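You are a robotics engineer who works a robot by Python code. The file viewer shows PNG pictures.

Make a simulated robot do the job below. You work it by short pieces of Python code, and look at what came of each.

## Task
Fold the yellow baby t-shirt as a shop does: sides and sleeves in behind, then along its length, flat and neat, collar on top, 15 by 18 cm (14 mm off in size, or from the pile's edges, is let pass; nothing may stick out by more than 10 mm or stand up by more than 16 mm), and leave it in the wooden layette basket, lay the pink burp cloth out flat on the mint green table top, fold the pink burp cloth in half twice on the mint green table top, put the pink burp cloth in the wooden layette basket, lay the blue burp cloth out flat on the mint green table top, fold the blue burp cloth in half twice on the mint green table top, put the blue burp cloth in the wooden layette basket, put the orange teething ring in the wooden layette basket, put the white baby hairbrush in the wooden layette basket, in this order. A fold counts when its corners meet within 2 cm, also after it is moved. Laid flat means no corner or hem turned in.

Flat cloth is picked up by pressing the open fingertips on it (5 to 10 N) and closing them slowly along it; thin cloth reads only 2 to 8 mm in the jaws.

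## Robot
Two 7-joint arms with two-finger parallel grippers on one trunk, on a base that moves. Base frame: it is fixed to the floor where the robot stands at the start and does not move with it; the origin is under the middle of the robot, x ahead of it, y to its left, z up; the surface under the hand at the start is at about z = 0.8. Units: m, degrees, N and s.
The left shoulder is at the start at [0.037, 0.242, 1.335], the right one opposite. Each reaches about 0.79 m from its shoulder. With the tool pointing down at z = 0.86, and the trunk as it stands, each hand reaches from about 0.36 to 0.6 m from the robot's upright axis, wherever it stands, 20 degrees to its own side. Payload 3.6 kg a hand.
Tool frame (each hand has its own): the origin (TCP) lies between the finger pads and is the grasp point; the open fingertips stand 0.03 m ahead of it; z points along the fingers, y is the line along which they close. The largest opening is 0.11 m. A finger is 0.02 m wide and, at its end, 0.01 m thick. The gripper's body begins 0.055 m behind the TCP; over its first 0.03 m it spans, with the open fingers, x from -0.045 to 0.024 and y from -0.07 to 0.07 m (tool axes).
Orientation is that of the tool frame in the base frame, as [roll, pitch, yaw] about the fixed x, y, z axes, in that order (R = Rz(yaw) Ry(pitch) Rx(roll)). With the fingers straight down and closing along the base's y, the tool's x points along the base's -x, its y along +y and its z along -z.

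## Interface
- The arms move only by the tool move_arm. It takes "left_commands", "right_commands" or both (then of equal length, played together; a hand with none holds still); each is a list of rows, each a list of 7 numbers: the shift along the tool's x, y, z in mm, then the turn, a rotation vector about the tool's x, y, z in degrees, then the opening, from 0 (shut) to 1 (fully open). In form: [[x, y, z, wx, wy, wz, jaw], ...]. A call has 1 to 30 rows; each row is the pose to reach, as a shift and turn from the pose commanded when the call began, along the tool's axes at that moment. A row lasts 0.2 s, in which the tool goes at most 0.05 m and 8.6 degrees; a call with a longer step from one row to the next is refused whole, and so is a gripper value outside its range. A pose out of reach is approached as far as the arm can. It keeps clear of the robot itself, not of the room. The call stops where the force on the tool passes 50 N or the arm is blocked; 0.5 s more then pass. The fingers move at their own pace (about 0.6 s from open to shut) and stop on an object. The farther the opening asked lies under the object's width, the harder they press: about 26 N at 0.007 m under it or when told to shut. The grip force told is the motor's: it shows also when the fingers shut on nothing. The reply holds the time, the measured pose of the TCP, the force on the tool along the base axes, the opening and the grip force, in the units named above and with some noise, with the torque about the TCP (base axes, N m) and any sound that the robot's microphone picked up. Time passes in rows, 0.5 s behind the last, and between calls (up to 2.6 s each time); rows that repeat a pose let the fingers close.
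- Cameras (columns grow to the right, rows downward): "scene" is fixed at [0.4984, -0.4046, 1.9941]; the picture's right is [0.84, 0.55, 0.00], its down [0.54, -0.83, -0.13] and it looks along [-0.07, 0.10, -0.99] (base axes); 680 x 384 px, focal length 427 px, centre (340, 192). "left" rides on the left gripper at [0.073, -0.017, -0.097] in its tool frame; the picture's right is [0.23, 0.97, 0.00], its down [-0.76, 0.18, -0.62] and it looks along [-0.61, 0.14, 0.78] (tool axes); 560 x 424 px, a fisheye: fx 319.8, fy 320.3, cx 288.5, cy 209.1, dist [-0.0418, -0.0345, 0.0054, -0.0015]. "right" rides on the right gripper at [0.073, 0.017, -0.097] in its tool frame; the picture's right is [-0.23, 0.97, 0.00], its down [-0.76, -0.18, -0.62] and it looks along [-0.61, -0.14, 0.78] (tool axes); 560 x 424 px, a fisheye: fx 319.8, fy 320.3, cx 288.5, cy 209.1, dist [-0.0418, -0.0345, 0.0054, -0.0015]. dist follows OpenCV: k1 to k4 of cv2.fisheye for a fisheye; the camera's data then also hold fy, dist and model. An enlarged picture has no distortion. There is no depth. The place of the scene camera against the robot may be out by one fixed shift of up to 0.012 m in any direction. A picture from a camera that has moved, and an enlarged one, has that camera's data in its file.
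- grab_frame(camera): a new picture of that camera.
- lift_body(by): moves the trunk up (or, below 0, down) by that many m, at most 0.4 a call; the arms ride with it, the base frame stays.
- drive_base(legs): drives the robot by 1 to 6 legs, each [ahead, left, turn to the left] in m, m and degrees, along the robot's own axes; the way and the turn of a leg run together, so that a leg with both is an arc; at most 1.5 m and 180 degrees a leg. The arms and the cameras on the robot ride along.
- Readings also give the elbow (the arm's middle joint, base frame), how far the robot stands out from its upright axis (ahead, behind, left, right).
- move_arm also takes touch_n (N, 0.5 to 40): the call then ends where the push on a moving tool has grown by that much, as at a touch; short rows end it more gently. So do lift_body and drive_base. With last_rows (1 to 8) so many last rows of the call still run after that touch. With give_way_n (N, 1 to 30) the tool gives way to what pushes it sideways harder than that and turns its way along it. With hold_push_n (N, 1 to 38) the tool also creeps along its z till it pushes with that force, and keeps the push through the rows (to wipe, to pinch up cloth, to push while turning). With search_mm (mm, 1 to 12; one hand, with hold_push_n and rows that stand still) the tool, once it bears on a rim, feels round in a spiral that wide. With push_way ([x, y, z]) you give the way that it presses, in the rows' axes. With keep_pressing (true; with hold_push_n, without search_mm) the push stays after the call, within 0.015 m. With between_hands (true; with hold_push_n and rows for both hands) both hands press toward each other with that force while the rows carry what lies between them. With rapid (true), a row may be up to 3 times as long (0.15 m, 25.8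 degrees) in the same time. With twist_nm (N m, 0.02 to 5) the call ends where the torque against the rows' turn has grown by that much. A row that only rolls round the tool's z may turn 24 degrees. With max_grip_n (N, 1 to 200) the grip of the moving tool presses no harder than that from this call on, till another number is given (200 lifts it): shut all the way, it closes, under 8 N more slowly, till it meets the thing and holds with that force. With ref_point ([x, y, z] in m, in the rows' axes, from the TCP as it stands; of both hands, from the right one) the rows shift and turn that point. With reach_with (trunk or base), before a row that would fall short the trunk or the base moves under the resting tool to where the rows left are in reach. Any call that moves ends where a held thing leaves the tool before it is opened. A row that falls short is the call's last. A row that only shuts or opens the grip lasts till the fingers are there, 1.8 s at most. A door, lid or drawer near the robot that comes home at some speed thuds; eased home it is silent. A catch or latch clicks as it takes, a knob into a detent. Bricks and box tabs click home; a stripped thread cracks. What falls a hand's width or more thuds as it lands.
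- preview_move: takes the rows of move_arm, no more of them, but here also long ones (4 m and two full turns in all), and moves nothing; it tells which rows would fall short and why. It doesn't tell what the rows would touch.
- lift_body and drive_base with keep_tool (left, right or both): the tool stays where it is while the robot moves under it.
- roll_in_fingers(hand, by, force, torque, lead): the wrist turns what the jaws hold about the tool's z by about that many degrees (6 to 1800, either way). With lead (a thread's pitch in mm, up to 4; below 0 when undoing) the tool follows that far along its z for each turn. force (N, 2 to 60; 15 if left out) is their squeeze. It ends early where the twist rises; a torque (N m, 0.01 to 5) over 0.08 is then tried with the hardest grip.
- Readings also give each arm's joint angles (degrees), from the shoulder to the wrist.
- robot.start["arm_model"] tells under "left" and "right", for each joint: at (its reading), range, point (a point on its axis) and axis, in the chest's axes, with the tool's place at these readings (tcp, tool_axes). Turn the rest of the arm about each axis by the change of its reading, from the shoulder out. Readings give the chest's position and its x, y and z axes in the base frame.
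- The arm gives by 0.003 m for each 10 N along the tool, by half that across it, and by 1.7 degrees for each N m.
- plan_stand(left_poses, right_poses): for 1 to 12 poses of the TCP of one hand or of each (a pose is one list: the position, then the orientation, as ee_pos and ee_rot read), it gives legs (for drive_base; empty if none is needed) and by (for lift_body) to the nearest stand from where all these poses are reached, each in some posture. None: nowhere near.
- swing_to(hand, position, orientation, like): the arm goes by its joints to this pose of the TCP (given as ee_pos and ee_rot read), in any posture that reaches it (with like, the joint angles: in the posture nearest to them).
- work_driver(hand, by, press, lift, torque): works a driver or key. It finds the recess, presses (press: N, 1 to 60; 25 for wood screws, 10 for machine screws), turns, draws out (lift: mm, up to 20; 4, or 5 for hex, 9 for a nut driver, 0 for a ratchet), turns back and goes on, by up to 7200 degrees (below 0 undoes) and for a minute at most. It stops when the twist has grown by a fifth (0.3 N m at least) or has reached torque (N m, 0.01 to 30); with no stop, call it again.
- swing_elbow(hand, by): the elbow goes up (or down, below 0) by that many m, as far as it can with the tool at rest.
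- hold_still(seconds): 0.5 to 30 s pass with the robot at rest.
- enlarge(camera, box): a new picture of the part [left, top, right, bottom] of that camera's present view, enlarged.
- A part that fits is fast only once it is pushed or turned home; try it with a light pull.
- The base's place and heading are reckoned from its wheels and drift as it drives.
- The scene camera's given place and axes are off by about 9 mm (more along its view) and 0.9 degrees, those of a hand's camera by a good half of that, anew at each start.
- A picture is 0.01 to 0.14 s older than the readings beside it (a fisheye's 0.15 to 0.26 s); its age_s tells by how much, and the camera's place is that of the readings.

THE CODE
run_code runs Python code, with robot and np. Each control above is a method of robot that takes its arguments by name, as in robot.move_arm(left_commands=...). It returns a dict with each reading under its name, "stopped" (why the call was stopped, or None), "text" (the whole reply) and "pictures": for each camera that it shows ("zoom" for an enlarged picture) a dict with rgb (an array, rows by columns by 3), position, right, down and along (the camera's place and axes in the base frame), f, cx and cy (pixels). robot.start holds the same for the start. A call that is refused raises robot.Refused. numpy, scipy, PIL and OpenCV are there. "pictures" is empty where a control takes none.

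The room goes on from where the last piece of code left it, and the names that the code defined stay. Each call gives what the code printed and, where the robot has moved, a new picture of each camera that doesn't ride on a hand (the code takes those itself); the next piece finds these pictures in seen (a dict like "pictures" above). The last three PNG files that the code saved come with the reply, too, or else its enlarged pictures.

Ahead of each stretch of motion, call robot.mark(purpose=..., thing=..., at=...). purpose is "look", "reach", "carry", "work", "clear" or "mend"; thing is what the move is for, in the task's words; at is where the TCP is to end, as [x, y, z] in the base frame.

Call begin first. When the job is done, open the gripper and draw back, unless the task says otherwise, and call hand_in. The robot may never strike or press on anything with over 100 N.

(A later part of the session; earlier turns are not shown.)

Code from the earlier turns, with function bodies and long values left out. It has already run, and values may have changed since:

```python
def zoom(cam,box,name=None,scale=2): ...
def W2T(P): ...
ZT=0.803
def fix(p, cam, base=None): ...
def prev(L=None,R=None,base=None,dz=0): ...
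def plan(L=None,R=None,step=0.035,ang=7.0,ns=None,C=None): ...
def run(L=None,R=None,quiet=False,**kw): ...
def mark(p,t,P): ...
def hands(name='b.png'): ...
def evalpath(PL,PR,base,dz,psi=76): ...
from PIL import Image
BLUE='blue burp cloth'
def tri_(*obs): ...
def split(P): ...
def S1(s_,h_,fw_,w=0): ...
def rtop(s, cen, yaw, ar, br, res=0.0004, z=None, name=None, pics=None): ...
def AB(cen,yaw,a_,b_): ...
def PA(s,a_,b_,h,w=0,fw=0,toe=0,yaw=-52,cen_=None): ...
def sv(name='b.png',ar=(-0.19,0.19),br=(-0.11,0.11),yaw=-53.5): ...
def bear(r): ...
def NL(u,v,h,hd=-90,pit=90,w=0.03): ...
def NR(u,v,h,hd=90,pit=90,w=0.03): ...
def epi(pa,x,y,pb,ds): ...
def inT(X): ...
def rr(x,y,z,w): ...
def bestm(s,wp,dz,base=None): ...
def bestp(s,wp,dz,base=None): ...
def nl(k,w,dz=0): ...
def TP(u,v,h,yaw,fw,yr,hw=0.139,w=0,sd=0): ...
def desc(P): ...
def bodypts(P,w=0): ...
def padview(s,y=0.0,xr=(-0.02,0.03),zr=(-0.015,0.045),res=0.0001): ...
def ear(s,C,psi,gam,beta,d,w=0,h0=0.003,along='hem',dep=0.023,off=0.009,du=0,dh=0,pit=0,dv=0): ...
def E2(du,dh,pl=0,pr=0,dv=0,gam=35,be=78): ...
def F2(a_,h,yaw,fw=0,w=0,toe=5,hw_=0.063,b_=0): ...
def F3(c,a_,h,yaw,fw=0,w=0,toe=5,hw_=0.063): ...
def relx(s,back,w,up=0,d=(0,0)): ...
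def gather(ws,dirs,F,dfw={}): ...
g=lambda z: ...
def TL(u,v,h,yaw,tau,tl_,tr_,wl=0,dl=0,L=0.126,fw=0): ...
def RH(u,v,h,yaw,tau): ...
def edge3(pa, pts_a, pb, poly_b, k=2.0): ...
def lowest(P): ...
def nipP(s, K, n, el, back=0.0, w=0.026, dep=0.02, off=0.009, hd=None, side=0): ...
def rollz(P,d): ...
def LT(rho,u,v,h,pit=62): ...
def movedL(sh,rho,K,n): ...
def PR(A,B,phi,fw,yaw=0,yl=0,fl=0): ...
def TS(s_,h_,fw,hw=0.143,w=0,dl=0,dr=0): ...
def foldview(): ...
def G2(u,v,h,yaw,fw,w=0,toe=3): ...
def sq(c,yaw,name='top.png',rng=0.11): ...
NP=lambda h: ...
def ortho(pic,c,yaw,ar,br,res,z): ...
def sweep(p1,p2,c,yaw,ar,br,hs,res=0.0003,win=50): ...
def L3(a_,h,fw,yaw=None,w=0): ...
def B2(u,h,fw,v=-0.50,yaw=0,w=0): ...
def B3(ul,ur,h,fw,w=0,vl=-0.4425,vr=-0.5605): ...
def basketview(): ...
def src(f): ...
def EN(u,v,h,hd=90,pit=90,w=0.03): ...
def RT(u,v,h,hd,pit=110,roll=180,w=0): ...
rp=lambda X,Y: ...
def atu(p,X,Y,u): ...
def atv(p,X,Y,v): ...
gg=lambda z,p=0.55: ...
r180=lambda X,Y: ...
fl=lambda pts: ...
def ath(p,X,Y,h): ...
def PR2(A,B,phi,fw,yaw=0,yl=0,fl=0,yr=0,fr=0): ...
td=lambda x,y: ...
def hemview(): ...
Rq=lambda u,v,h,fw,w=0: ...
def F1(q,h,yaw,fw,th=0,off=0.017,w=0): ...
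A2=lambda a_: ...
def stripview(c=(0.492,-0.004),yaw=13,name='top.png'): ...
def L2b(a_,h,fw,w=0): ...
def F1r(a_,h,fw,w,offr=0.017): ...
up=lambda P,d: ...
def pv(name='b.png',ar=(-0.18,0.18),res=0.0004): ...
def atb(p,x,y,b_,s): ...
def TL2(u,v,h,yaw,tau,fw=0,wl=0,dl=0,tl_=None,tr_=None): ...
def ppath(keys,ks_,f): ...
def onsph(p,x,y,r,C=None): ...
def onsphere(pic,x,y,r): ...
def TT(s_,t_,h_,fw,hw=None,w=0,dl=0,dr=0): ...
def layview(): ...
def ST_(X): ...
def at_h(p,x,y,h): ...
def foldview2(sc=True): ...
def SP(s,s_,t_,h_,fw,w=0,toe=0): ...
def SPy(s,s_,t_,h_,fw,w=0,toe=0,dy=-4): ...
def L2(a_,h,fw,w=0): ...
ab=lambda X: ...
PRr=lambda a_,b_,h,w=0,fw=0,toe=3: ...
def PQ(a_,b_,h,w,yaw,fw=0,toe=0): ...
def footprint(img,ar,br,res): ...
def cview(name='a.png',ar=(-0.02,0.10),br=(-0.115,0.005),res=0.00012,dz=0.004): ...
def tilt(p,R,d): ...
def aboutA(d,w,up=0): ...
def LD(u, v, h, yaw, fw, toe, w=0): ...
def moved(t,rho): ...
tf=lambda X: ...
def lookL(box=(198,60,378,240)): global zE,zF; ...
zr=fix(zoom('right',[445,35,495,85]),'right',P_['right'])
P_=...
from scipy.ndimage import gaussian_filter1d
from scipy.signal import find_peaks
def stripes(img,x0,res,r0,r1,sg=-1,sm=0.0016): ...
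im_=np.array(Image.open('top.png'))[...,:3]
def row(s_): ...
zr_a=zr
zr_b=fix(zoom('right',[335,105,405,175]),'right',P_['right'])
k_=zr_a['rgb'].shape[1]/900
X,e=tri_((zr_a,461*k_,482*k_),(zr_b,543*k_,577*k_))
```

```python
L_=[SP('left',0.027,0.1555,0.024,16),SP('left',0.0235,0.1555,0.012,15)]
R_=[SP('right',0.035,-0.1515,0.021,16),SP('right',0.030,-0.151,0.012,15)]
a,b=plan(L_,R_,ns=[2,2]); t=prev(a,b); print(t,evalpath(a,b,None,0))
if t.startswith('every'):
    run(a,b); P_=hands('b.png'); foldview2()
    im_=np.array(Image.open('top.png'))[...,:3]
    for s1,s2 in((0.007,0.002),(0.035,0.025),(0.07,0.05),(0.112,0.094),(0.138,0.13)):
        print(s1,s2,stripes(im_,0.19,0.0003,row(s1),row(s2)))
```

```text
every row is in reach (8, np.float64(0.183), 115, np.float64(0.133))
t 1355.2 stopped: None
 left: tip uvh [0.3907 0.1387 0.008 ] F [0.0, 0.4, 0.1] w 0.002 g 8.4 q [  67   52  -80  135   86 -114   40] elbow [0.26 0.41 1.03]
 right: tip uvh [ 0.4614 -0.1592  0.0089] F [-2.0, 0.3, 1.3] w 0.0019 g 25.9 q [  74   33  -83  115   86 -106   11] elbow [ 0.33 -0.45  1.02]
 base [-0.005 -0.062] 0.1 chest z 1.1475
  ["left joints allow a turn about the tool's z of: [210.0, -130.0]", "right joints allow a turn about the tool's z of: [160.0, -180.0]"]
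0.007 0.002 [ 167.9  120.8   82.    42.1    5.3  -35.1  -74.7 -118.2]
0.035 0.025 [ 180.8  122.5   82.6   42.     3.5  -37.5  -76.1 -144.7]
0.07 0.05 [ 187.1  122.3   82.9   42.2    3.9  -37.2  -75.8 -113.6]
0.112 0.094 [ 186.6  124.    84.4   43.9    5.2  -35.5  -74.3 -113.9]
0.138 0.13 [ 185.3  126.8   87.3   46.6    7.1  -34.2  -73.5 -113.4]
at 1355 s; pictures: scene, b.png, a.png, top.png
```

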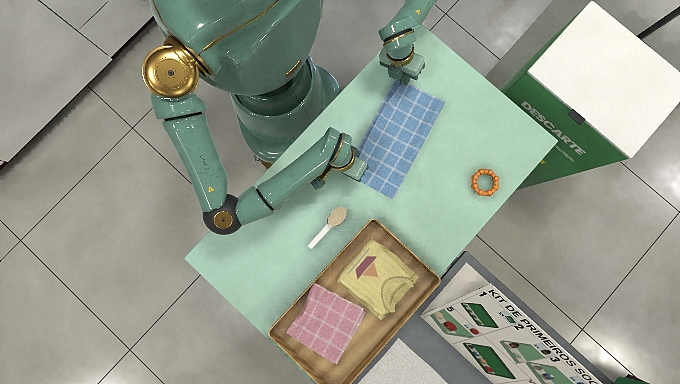

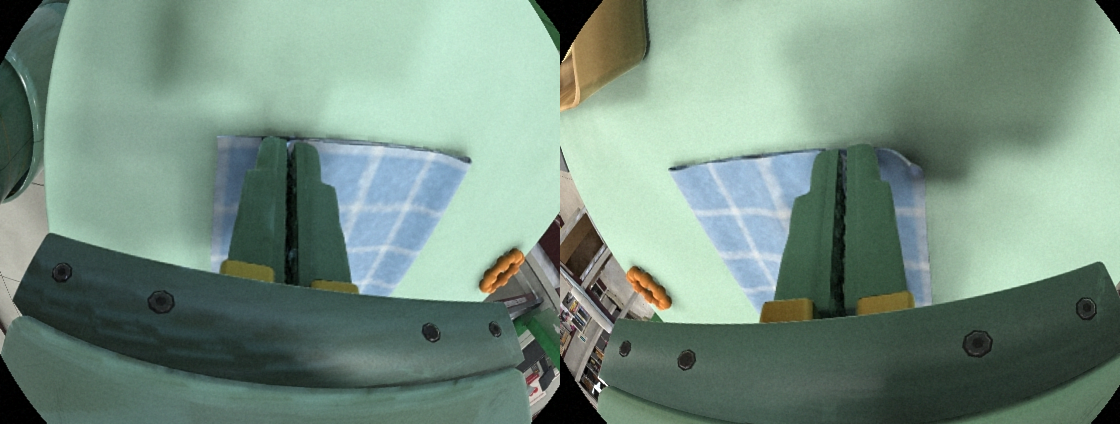

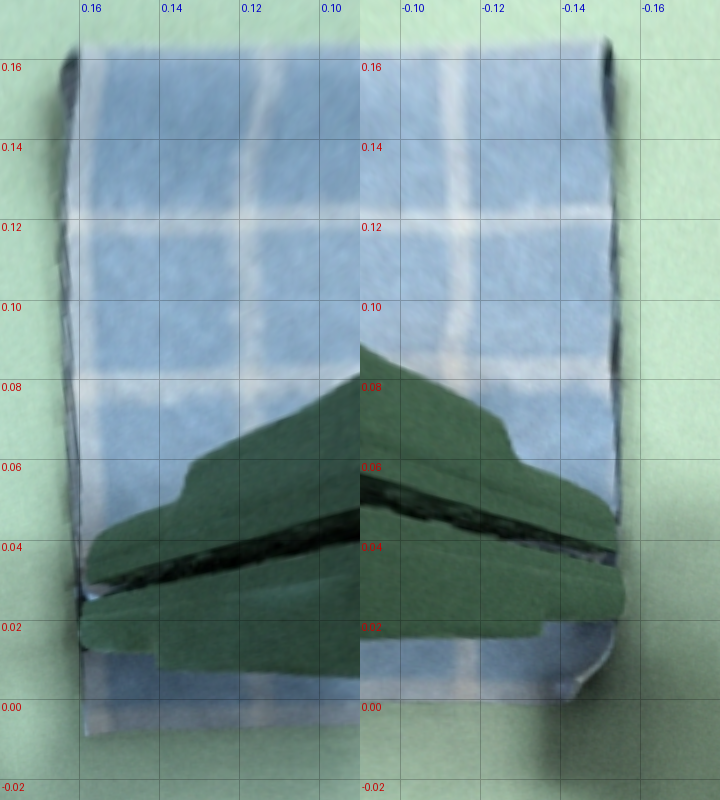

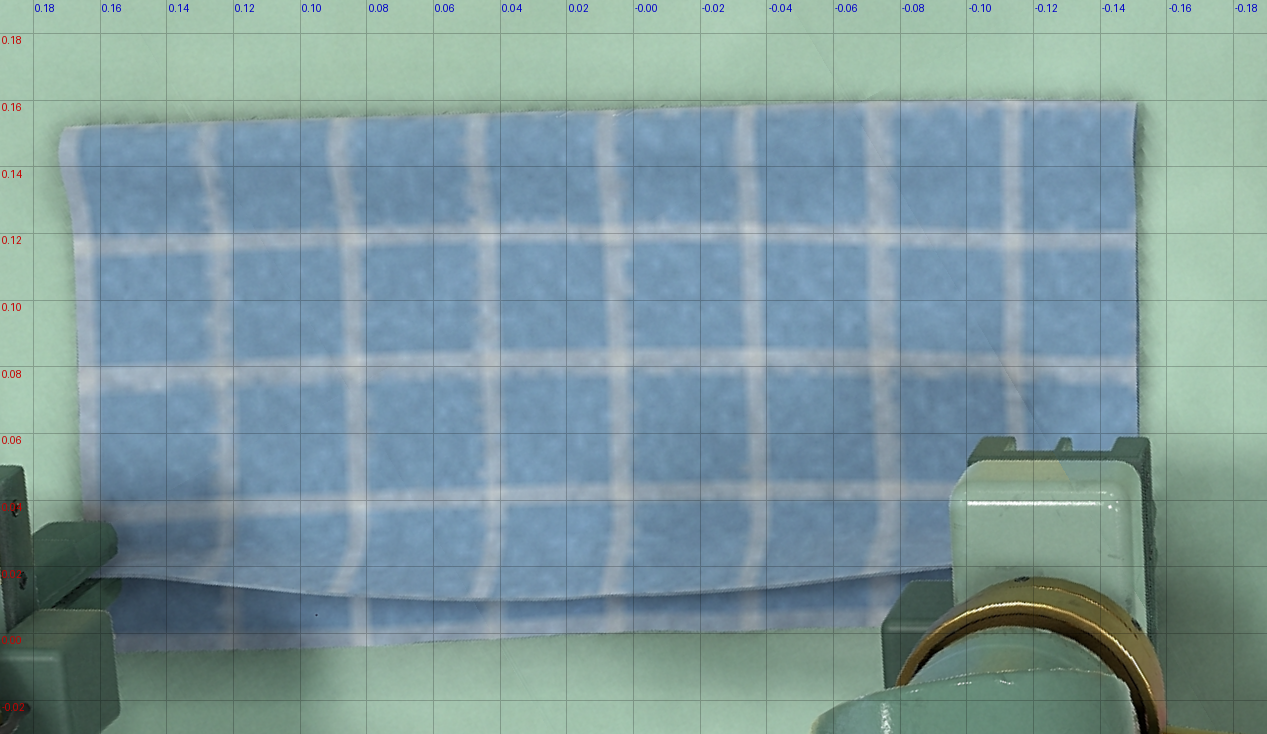

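```python
K=[(0.030,0.038,0.028,15,0.000),(0.05,0.061,0.06,12,0.001),(0.072,0.088,0.095,9,0.003),(0.052,0.069,0.07,12,0.003),(0.037,0.053,0.048,15,0.003)]
L_=[SP('left',sl,0.155+dt,h,fw) for sl,sr,h,fw,dt in K]; R_=[SP('right',sr,-0.1505+dt,h,fw) for sl,sr,h,fw,dt in K]
a,b=plan(L_,R_,ns=[1,2,3,3,2]); t=prev(a,b); print(t,evalpath(a,b,None,0),[td(x,y) for x,y in zip(a,b)])
def hprof(tl):
    out=[]
    for t_ in tl:
        c=int((0.19-t_)/0.0003); out.append((t_,stripes(im_.transpose(1,0,2),0.19,0.0003,c-25,c+25)))
    return out
if t.startswith('every'):
    mark('mend',BLUE,L_[-1][0]); run(a,b); P_=hands('b.png'); foldview2()
    im_=np.array(Image.open('top.png'))[...,:3]
    for s1,s2 in((0.019,0.010),(0.076,0.06),(0.112,0.094),(0.138,0.13)):
        print(s1,s2,stripes(im_,0.19,0.0003,row(s1),row(s2)))
    for x in hprof((0.143,0.062,-0.015,-0.058,-0.135)): print(x)
```

```text
every row is in reach (9, np.float64(0.182), 99, np.float64(0.139)) [0.306, 0.306, 0.306, 0.306, 0.306, 0.306, 0.306, 0.306, 0.306, 0.306, 0.306]
t 1357.8 stopped: None
 left: tip uvh [0.4038 0.1451 0.0433] F [-0.1, 0.5, -0.1] w 0.002 g 7.9 q [  72   53  -77  136   94 -116   40] elbow [0.27 0.41 1.05]
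 right: tip uvh [ 0.4842 -0.1504  0.0446] F [-2.2, 0.1, 1.2] w 0.0019 g 26.0 q [  80   31  -81  112   93 -107   11] elbow [ 0.35 -0.44  1.05]
 base [-0.005 -0.062] 0.1 chest z 1.1454
  ["left joints allow a turn about the tool's z of: [210.0, -130.0]", "right joints allow a turn about the tool's z of: [160.0, -180.0]"]
0.019 0.01 [ 187.2  121.5   82.5   41.6    5.6  -34.6  -72.1 -100.8 -140.5]
0.076 0.06 [ 127.8   87.3   46.4    7.   -33.6  -71.4 -105.3]
0.112 0.094 [ 186.6  125.2   85.7   45.3    6.9  -33.5  -71.8 -111.2]
0.138 0.13 [ 185.4  126.2   86.5   45.8    8.   -32.3  -71.8 -111.9]
(0.143, array([167.5, 115.7,  76.7,  45. ]))
(0.062, array([178.5, 114.7,  75.5,  42. ]))
(-0.015, array([112.9,  74. ,  45.9]))
(-0.058, array([179.4, 111.1,  72.6,  49.6, -17.1]))
(-0.135, array([106.3,  21.1,  -9.5]))
at 1358 s; pictures: scene, b.png, a.png, top.png
```

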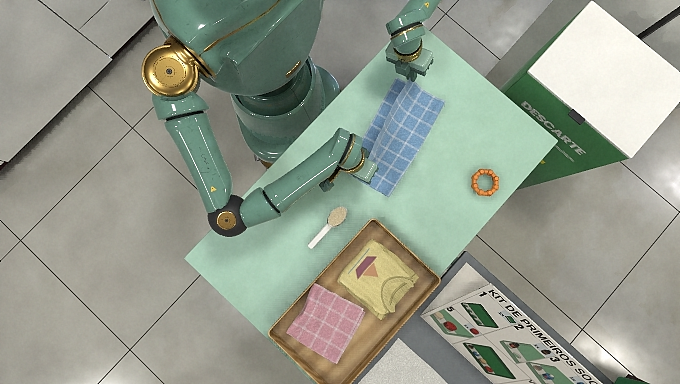

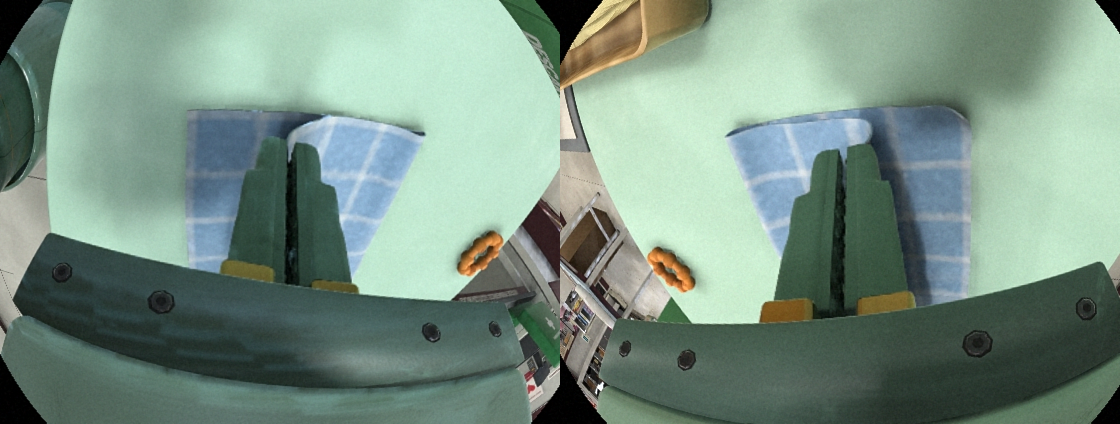

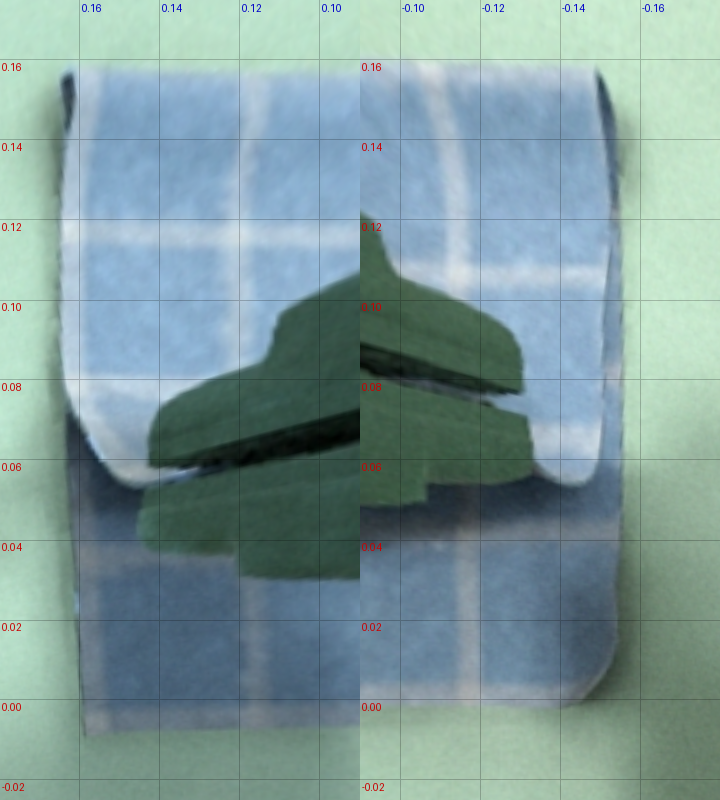

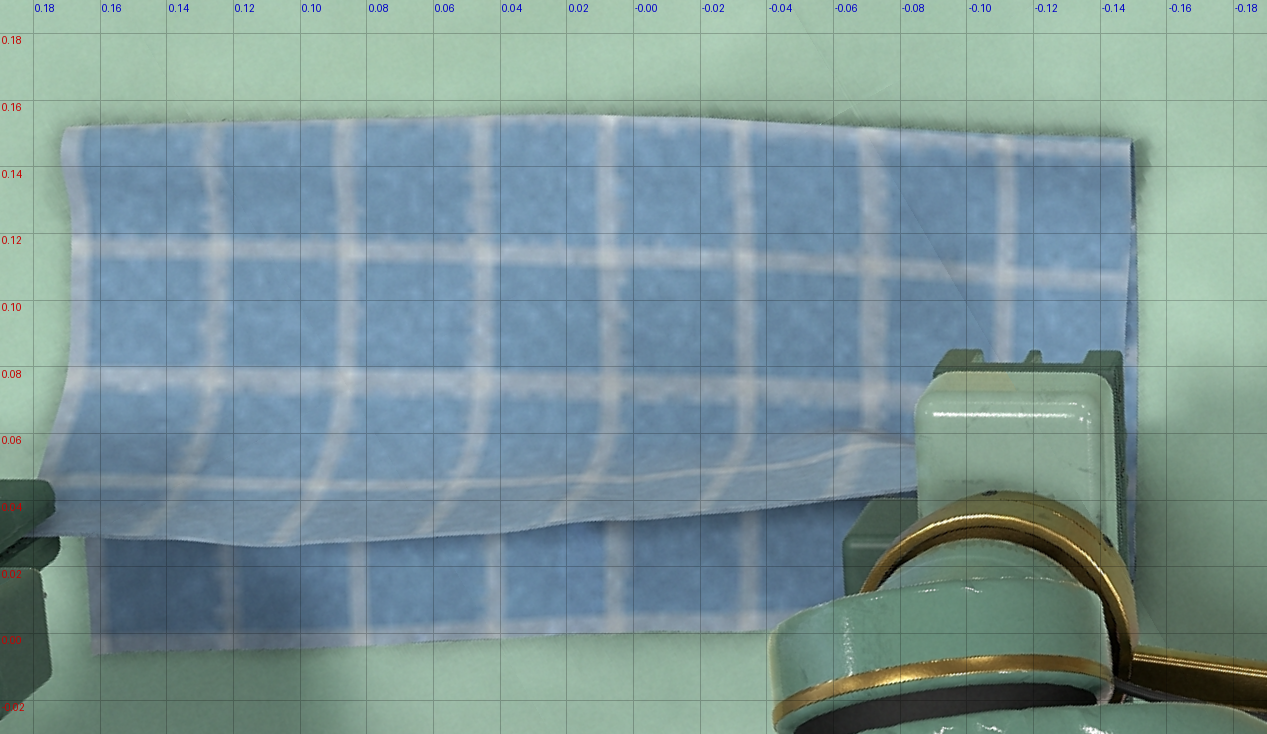

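```python
zl=fix(zoom('left',[260,90,440,200]),'left',P_['left']); zr=fix(zoom('right',[150,90,330,200]),'right',P_['right'])
print(zl['rgb'].shape)
Image.fromarray(gg(zl,0.9)).resize((1260,int(1260*zl['rgb'].shape[0]/zl['rgb'].shape[1])),Image.LANCZOS).save('a.png')
Image.fromarray(gg(zr,0.9)).resize((1260,int(1260*zr['rgb'].shape[0]/zr['rgb'].shape[1])),Image.LANCZOS).save('b.png')
```

```text
(560, 560, 3)
at 1358 s; pictures: a.png, b.png
```

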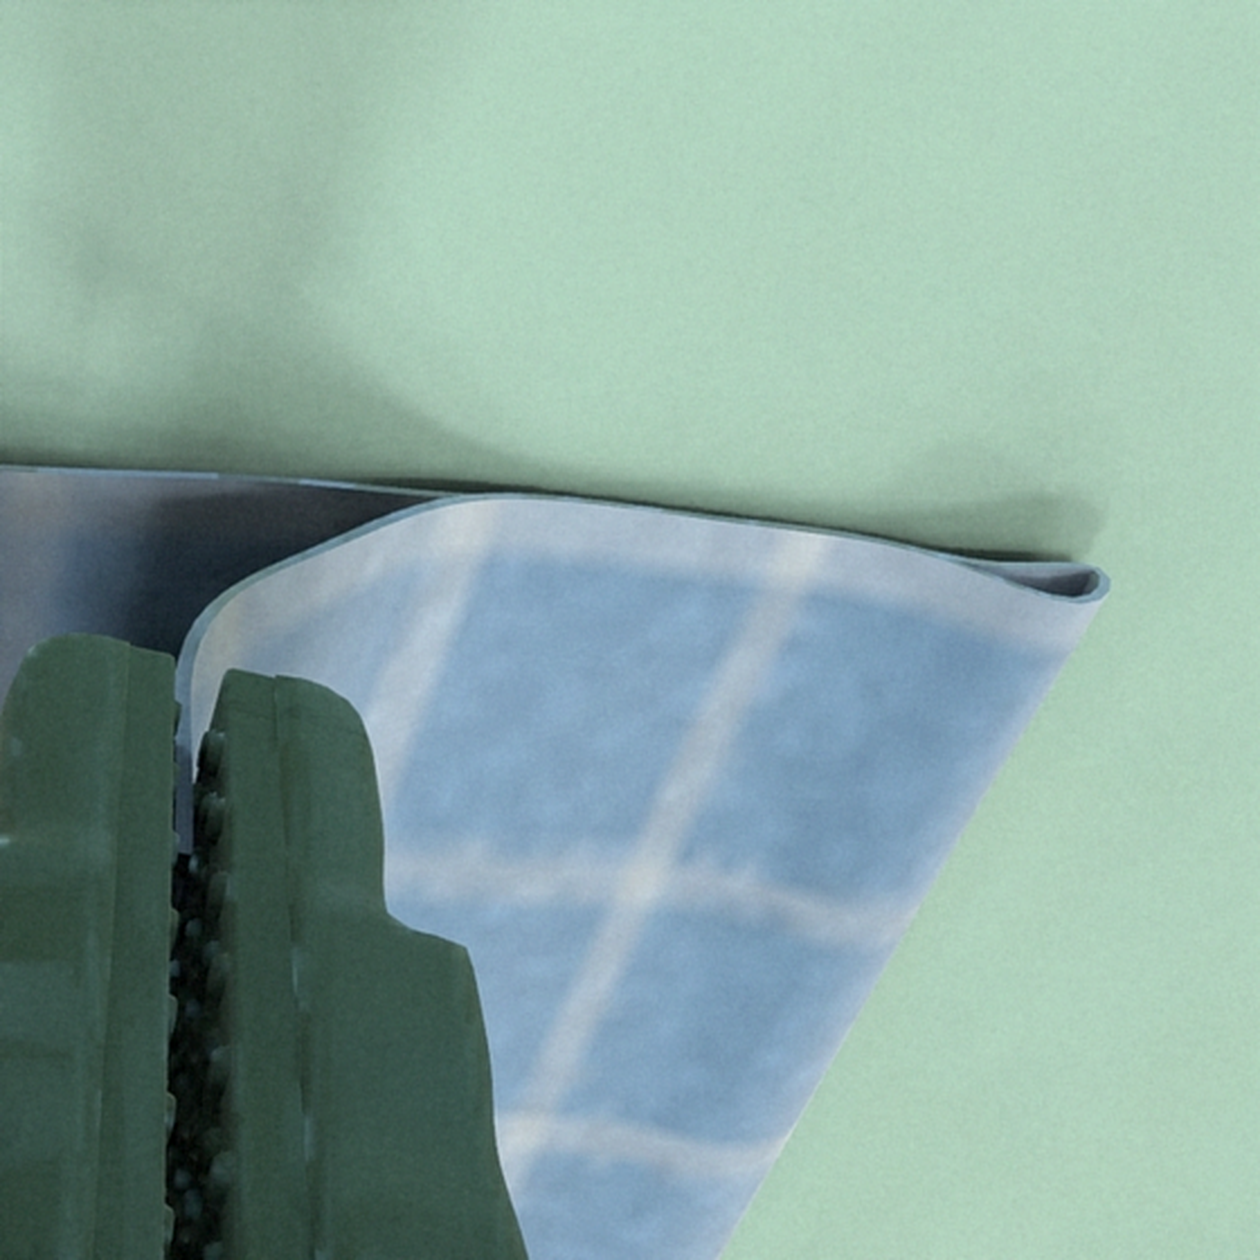

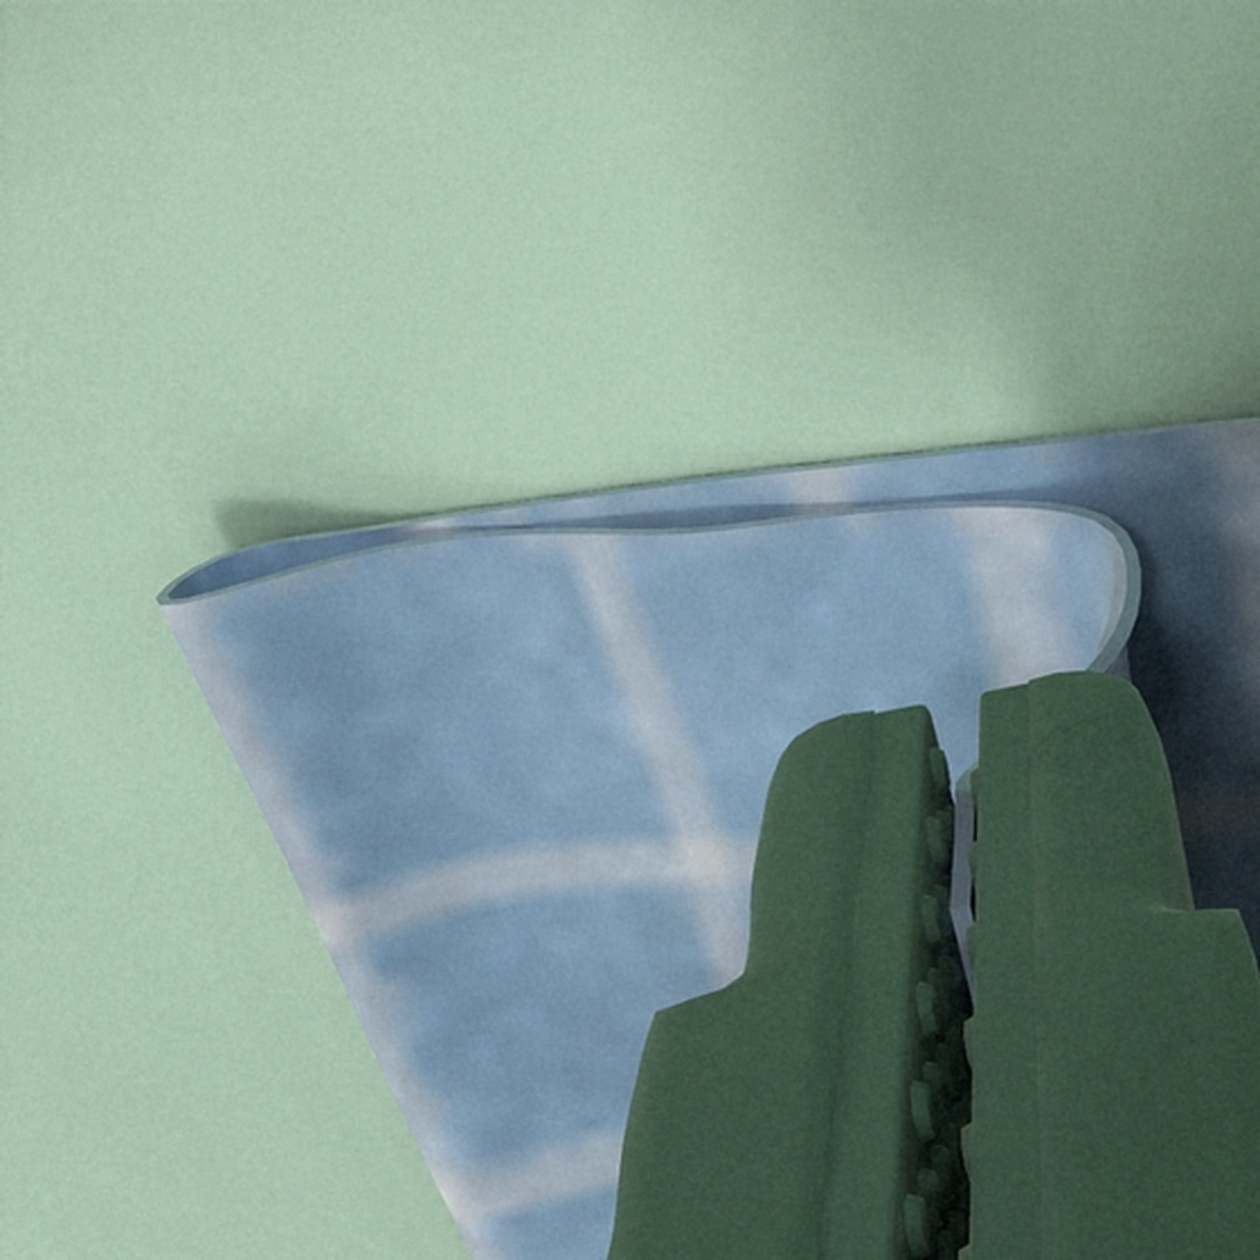

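```python
K=[(0.075,0.088,0.068,11,0.003),(0.125,0.135,0.10,4,0.003),(0.178,0.186,0.125,-2,0.003)]
L_=[SP('left',sl,0.154+dt,h,fw) for sl,sr,h,fw,dt in K]; R_=[SP('right',sr,-0.1505+dt,h,fw) for sl,sr,h,fw,dt in K]
a,b=plan(L_,R_,ns=[2,3,3]); t=prev(a,b); print(t,evalpath(a,b,None,0))
if t.startswith('every'):
    mark('mend',BLUE,L_[-1][0]); run(a,b); P_=hands('b.png'); foldview2()
    im_=np.array(Image.open('top.png'))[...,:3]
    for s1,s2 in((0.03,0.010),(0.07,0.05),(0.112,0.094)):
        print(s1,s2,stripes(im_,0.19,0.0003,row(s1),row(s2)))
```

```text
every row is in reach (13, np.float64(0.181), 49, np.float64(0.164))
t 1360.6 stopped: None
 left: tip uvh [0.5415 0.1726 0.1198] F [0.1, 0.2, 0.1] w 0.002 g 8.0 q [  89   41  -73   90  127 -125   14] elbow [0.33 0.36 1.1 ]
 right: tip uvh [ 0.614  -0.123   0.1218] F [-1.3, -0.1, 0.9] w 0.0019 g 25.5 q [  95    5  -76   50  120 -121  -16] elbow [ 0.39 -0.3   1.12]
 base [-0.005 -0.062] 0.1 chest z 1.1454
  ["left joints allow a turn about the tool's z of: [210.0, -190.0]", "right joints allow a turn about the tool's z of: [210.0, -160.0]"]
0.03 0.01 [ 121.6   82.4   41.6    5.2  -34.7  -73.8 -113.7 -156.3]
0.07 0.05 [ 187.   122.4   83.5   43.1    5.8  -34.4  -73.1 -113.7 -140. ]
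0.112 0.094 [ 186.7  123.4   84.1   43.7    6.1  -34.6  -73.8 -111.9]
at 1362 s; pictures: scene, b.png, a.png, top.png
```

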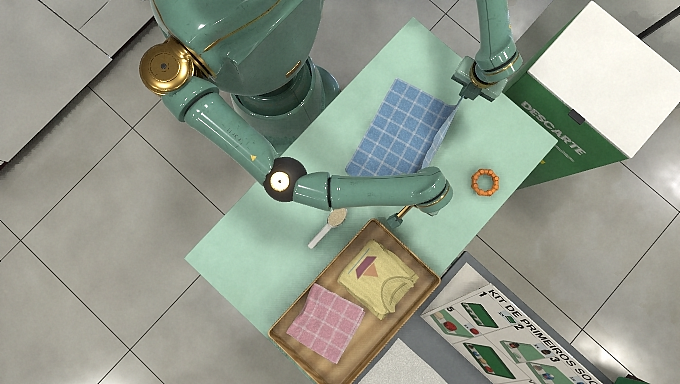

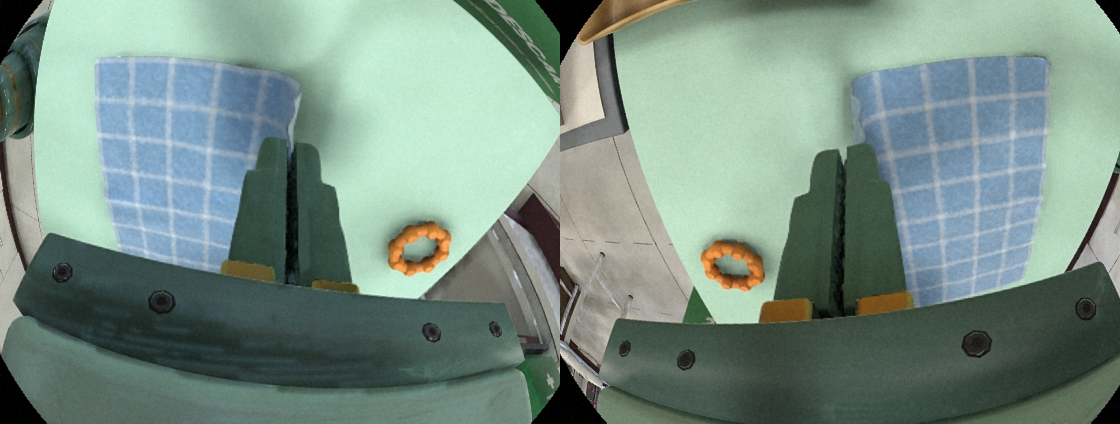

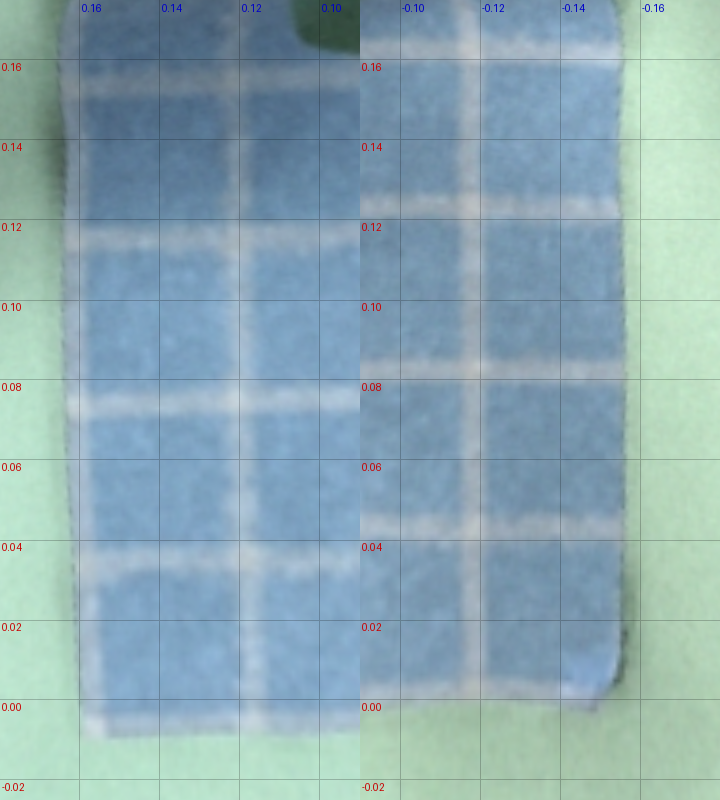

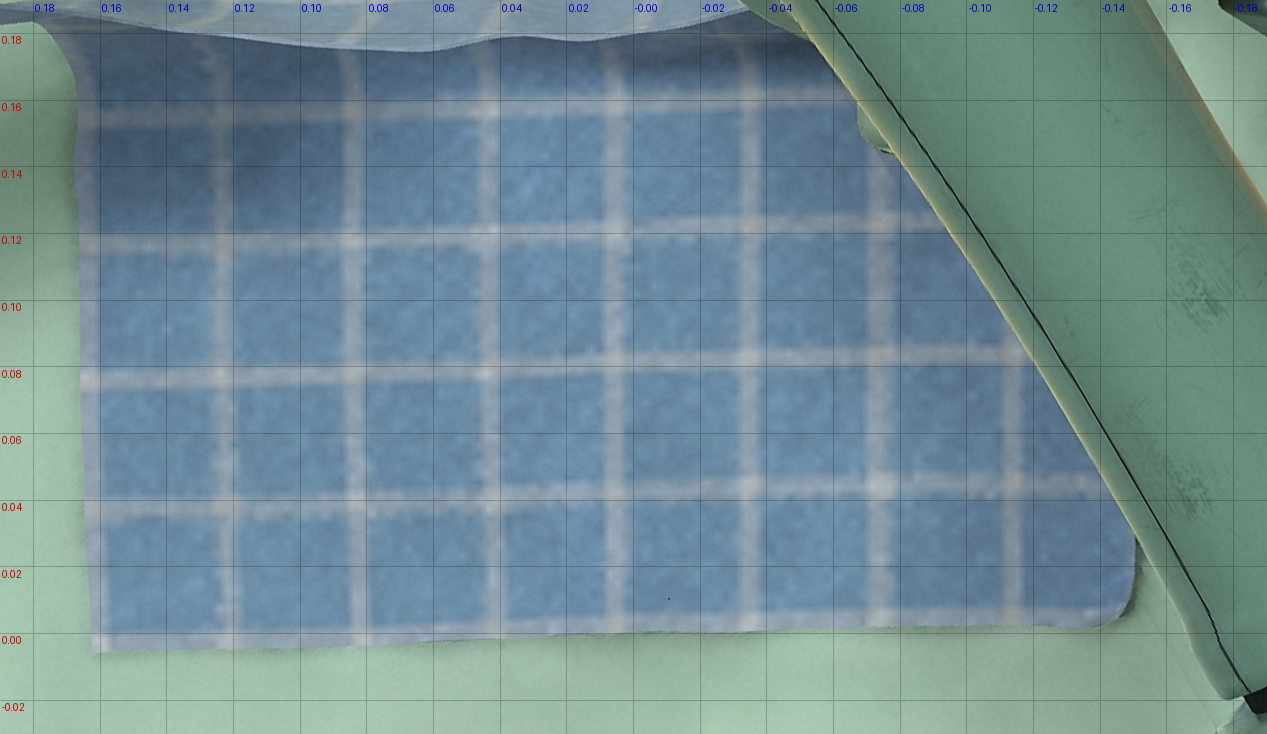

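```python
K=[(0.14,0.162,0.12,0,0.1565,-0.147),(0.093,0.128,0.10,6,0.1565,-0.1465),(0.057,0.093,0.072,12,0.1565,-0.1465),(0.04,0.069,0.05,15,0.157,-0.1465)]
L_=[SP('left',sl,tl,h,fw) for sl,sr,h,fw,tl,tr in K]; R_=[SP('right',sr,tr,h,fw) for sl,sr,h,fw,tl,tr in K]
a,b=plan(L_,R_,ns=[2,3,3,2]); t=prev(a,b); print(t,evalpath(a,b,None,0),[td(x,y) for x,y in zip(a,b)])
if t.startswith('every'):
    mark('work',BLUE,L_[-1][0]); run(a,b); P_=hands('b.png'); foldview2()
    im_=np.array(Image.open('top.png'))[...,:3]
    for s1,s2 in((0.019,0.010),(0.076,0.06),(0.112,0.094),(0.138,0.13)):
        print(s1,s2,stripes(im_,0.19,0.0003,row(s1),row(s2)))
    for x in hprof((0.143,0.062,-0.015,-0.058,-0.135)): print(x)
```

```text
every row is in reach (9, np.float64(0.18), 58, np.float64(0.144)) [0.304, 0.304, 0.304, 0.305, 0.305, 0.305, 0.305, 0.305, 0.305, 0.305]
t 1364.7 stopped: None
 left: tip uvh [0.4061 0.1454 0.0453] F [0.1, 0.5, 0.2] w 0.002 g 8.4 q [  74   53  -78  135   96 -116   40] elbow [0.27 0.41 1.05]
 right: tip uvh [ 0.4988 -0.1461  0.0462] F [-2.1, -0.1, 0.9] w 0.0019 g 26.7 q [  80   30  -80  109   94 -107    9] elbow [ 0.35 -0.43  1.05]
 base [-0.005 -0.062] 0.1 chest z 1.1444
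  ["left joints allow a turn about the tool's z of: [210.0, -130.0]", "right joints allow a turn about the tool's z of: [160.0, -180.0]"]
0.019 0.01 [ 187.1  121.5   82.5   41.5    5.7  -40.  -112.4 -145.1]
0.076 0.06 [ 130.    88.9   47.4    7.6  -33.6  -72.3 -136.7]
0.112 0.094 [ 186.6  125.7   86.    45.5    6.8  -34.   -72.9 -112.7 -137.5]
0.138 0.13 [ 185.4  126.9   87.3   46.6    7.6  -33.2  -72.1 -112.1]
(0.143, array([161.4, 119.6,  81.2,  47.7]))
(0.062, array([179.1, 118.7,  79.5,  44.3]))
(-0.015, array([117.2,  78. ,  48.5]))
(-0.058, array([177. , 116.2,  77.3,  56.3,   3.7]))
(-0.135, array([114.3,  37.1,   7.7]))
at 1365 s; pictures: scene, b.png, a.png, top.png
```

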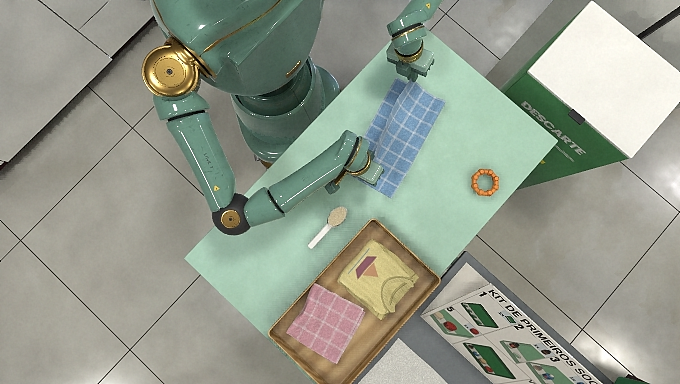

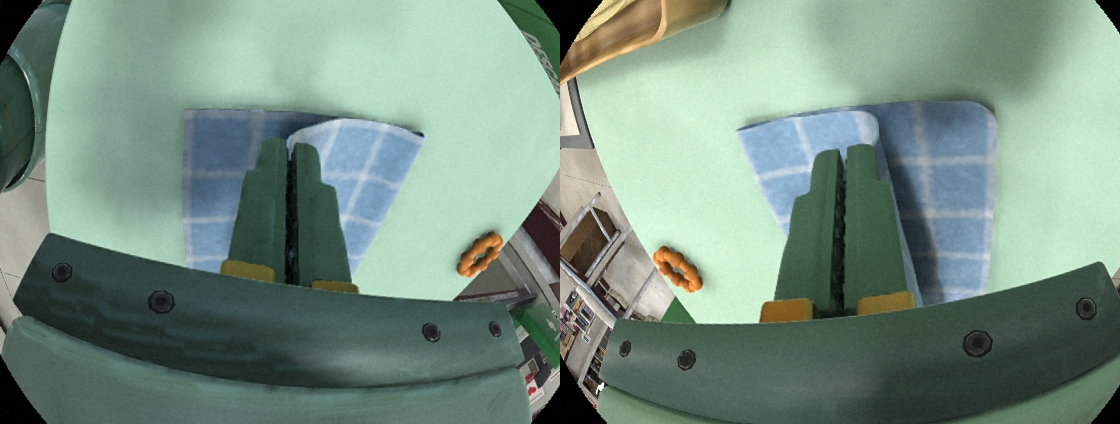

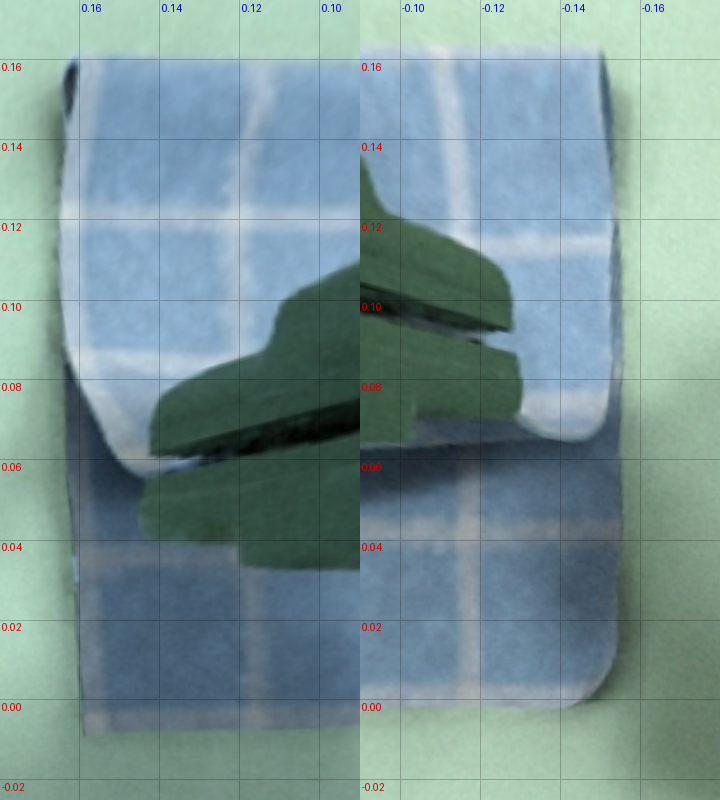

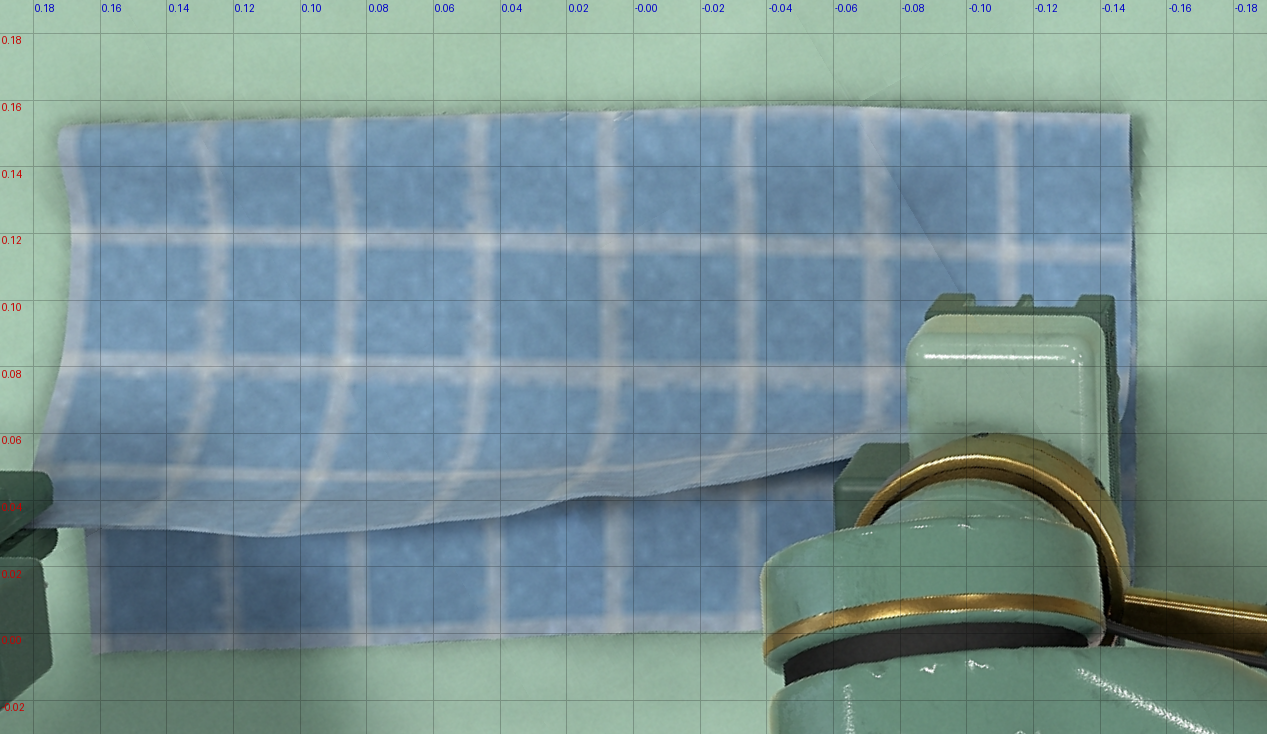

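```python
K=[(0.039,0.065,0.066,0.052,14,0.1565,-0.1465),(0.030,0.052,0.047,0.042,15,0.157,-0.147),(0.024,0.041,0.029,0.028,16,0.1575,-0.1475)]
L_=[SP('left',sl,tl,hl,fw) for sl,sr,hl,hr,fw,tl,tr in K]; R_=[SP('right',sr,tr,hr,fw) for sl,sr,hl,hr,fw,tl,tr in K]
a,b=plan(L_,R_,ns=[2,2,2]); t=prev(a,b); print(t,evalpath(a,b,None,0),[td(x,y) for x,y in zip(a,b)])
if t.startswith('every'):
    mark('work',BLUE,L_[-1][0]); run(a,b); P_=hands('b.png'); foldview2()
    im_=np.array(Image.open('top.png'))[...,:3]
    for s1,s2 in((0.015,0.008),(0.07,0.052),(0.108,0.09),(0.138,0.13)):
        print(s1,s2,stripes(im_,0.19,0.0003,row(s1),row(s2)))
    for x in hprof((0.143,0.062,-0.015,-0.058,-0.135)): print(x)
```

```text
every row is in reach (7, np.float64(0.18), 109, np.float64(0.129)) [0.305, 0.304, 0.305, 0.305, 0.305, 0.305]
t 1366.7 stopped: None
 left: tip uvh [0.3913 0.1416 0.0238] F [-0.1, 0.5, 0.2] w 0.002 g 8.3 q [  70   53  -81  137   88 -115   42] elbow [0.27 0.41 1.04]
 right: tip uvh [ 0.4715 -0.154   0.0248] F [-2.0, 0.3, 1.3] w 0.0019 g 26.1 q [  77   32  -82  115   89 -106   12] elbow [ 0.34 -0.45  1.03]
 base [-0.005 -0.062] 0.1 chest z 1.1444
  ["left joints allow a turn about the tool's z of: [210.0, -130.0]", "right joints allow a turn about the tool's z of: [160.0, -180.0]"]
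0.015 0.008 [ 169.9  121.9   83.5   42.5    7.1  -33.2  -95.7 -125.2]
0.07 0.052 [ 187.1  125.5   85.8   45.3    7.2  -33.9  -72.5 -104.8]
0.108 0.09 [ 186.6  126.3   86.5   46.1    7.8  -32.9  -71.6 -111. ]
0.138 0.13 [ 185.4  128.8   89.1   48.1    9.3  -31.6  -70.7 -110.5]
(0.143, array([169.6, 113.7,  74.3,  36.3]))
(0.062, array([178.7, 115.4,  76. ,  36.8,  16.8]))
(-0.015, array([116. ,  76.8,  38. ]))
(-0.058, array([179.7, 115.6,  76.9,  37.3,  -5.1]))
(-0.135, array([114.1,  75.1,   7.4, -27.8]))
at 1367 s; pictures: scene, b.png, a.png, top.png
```

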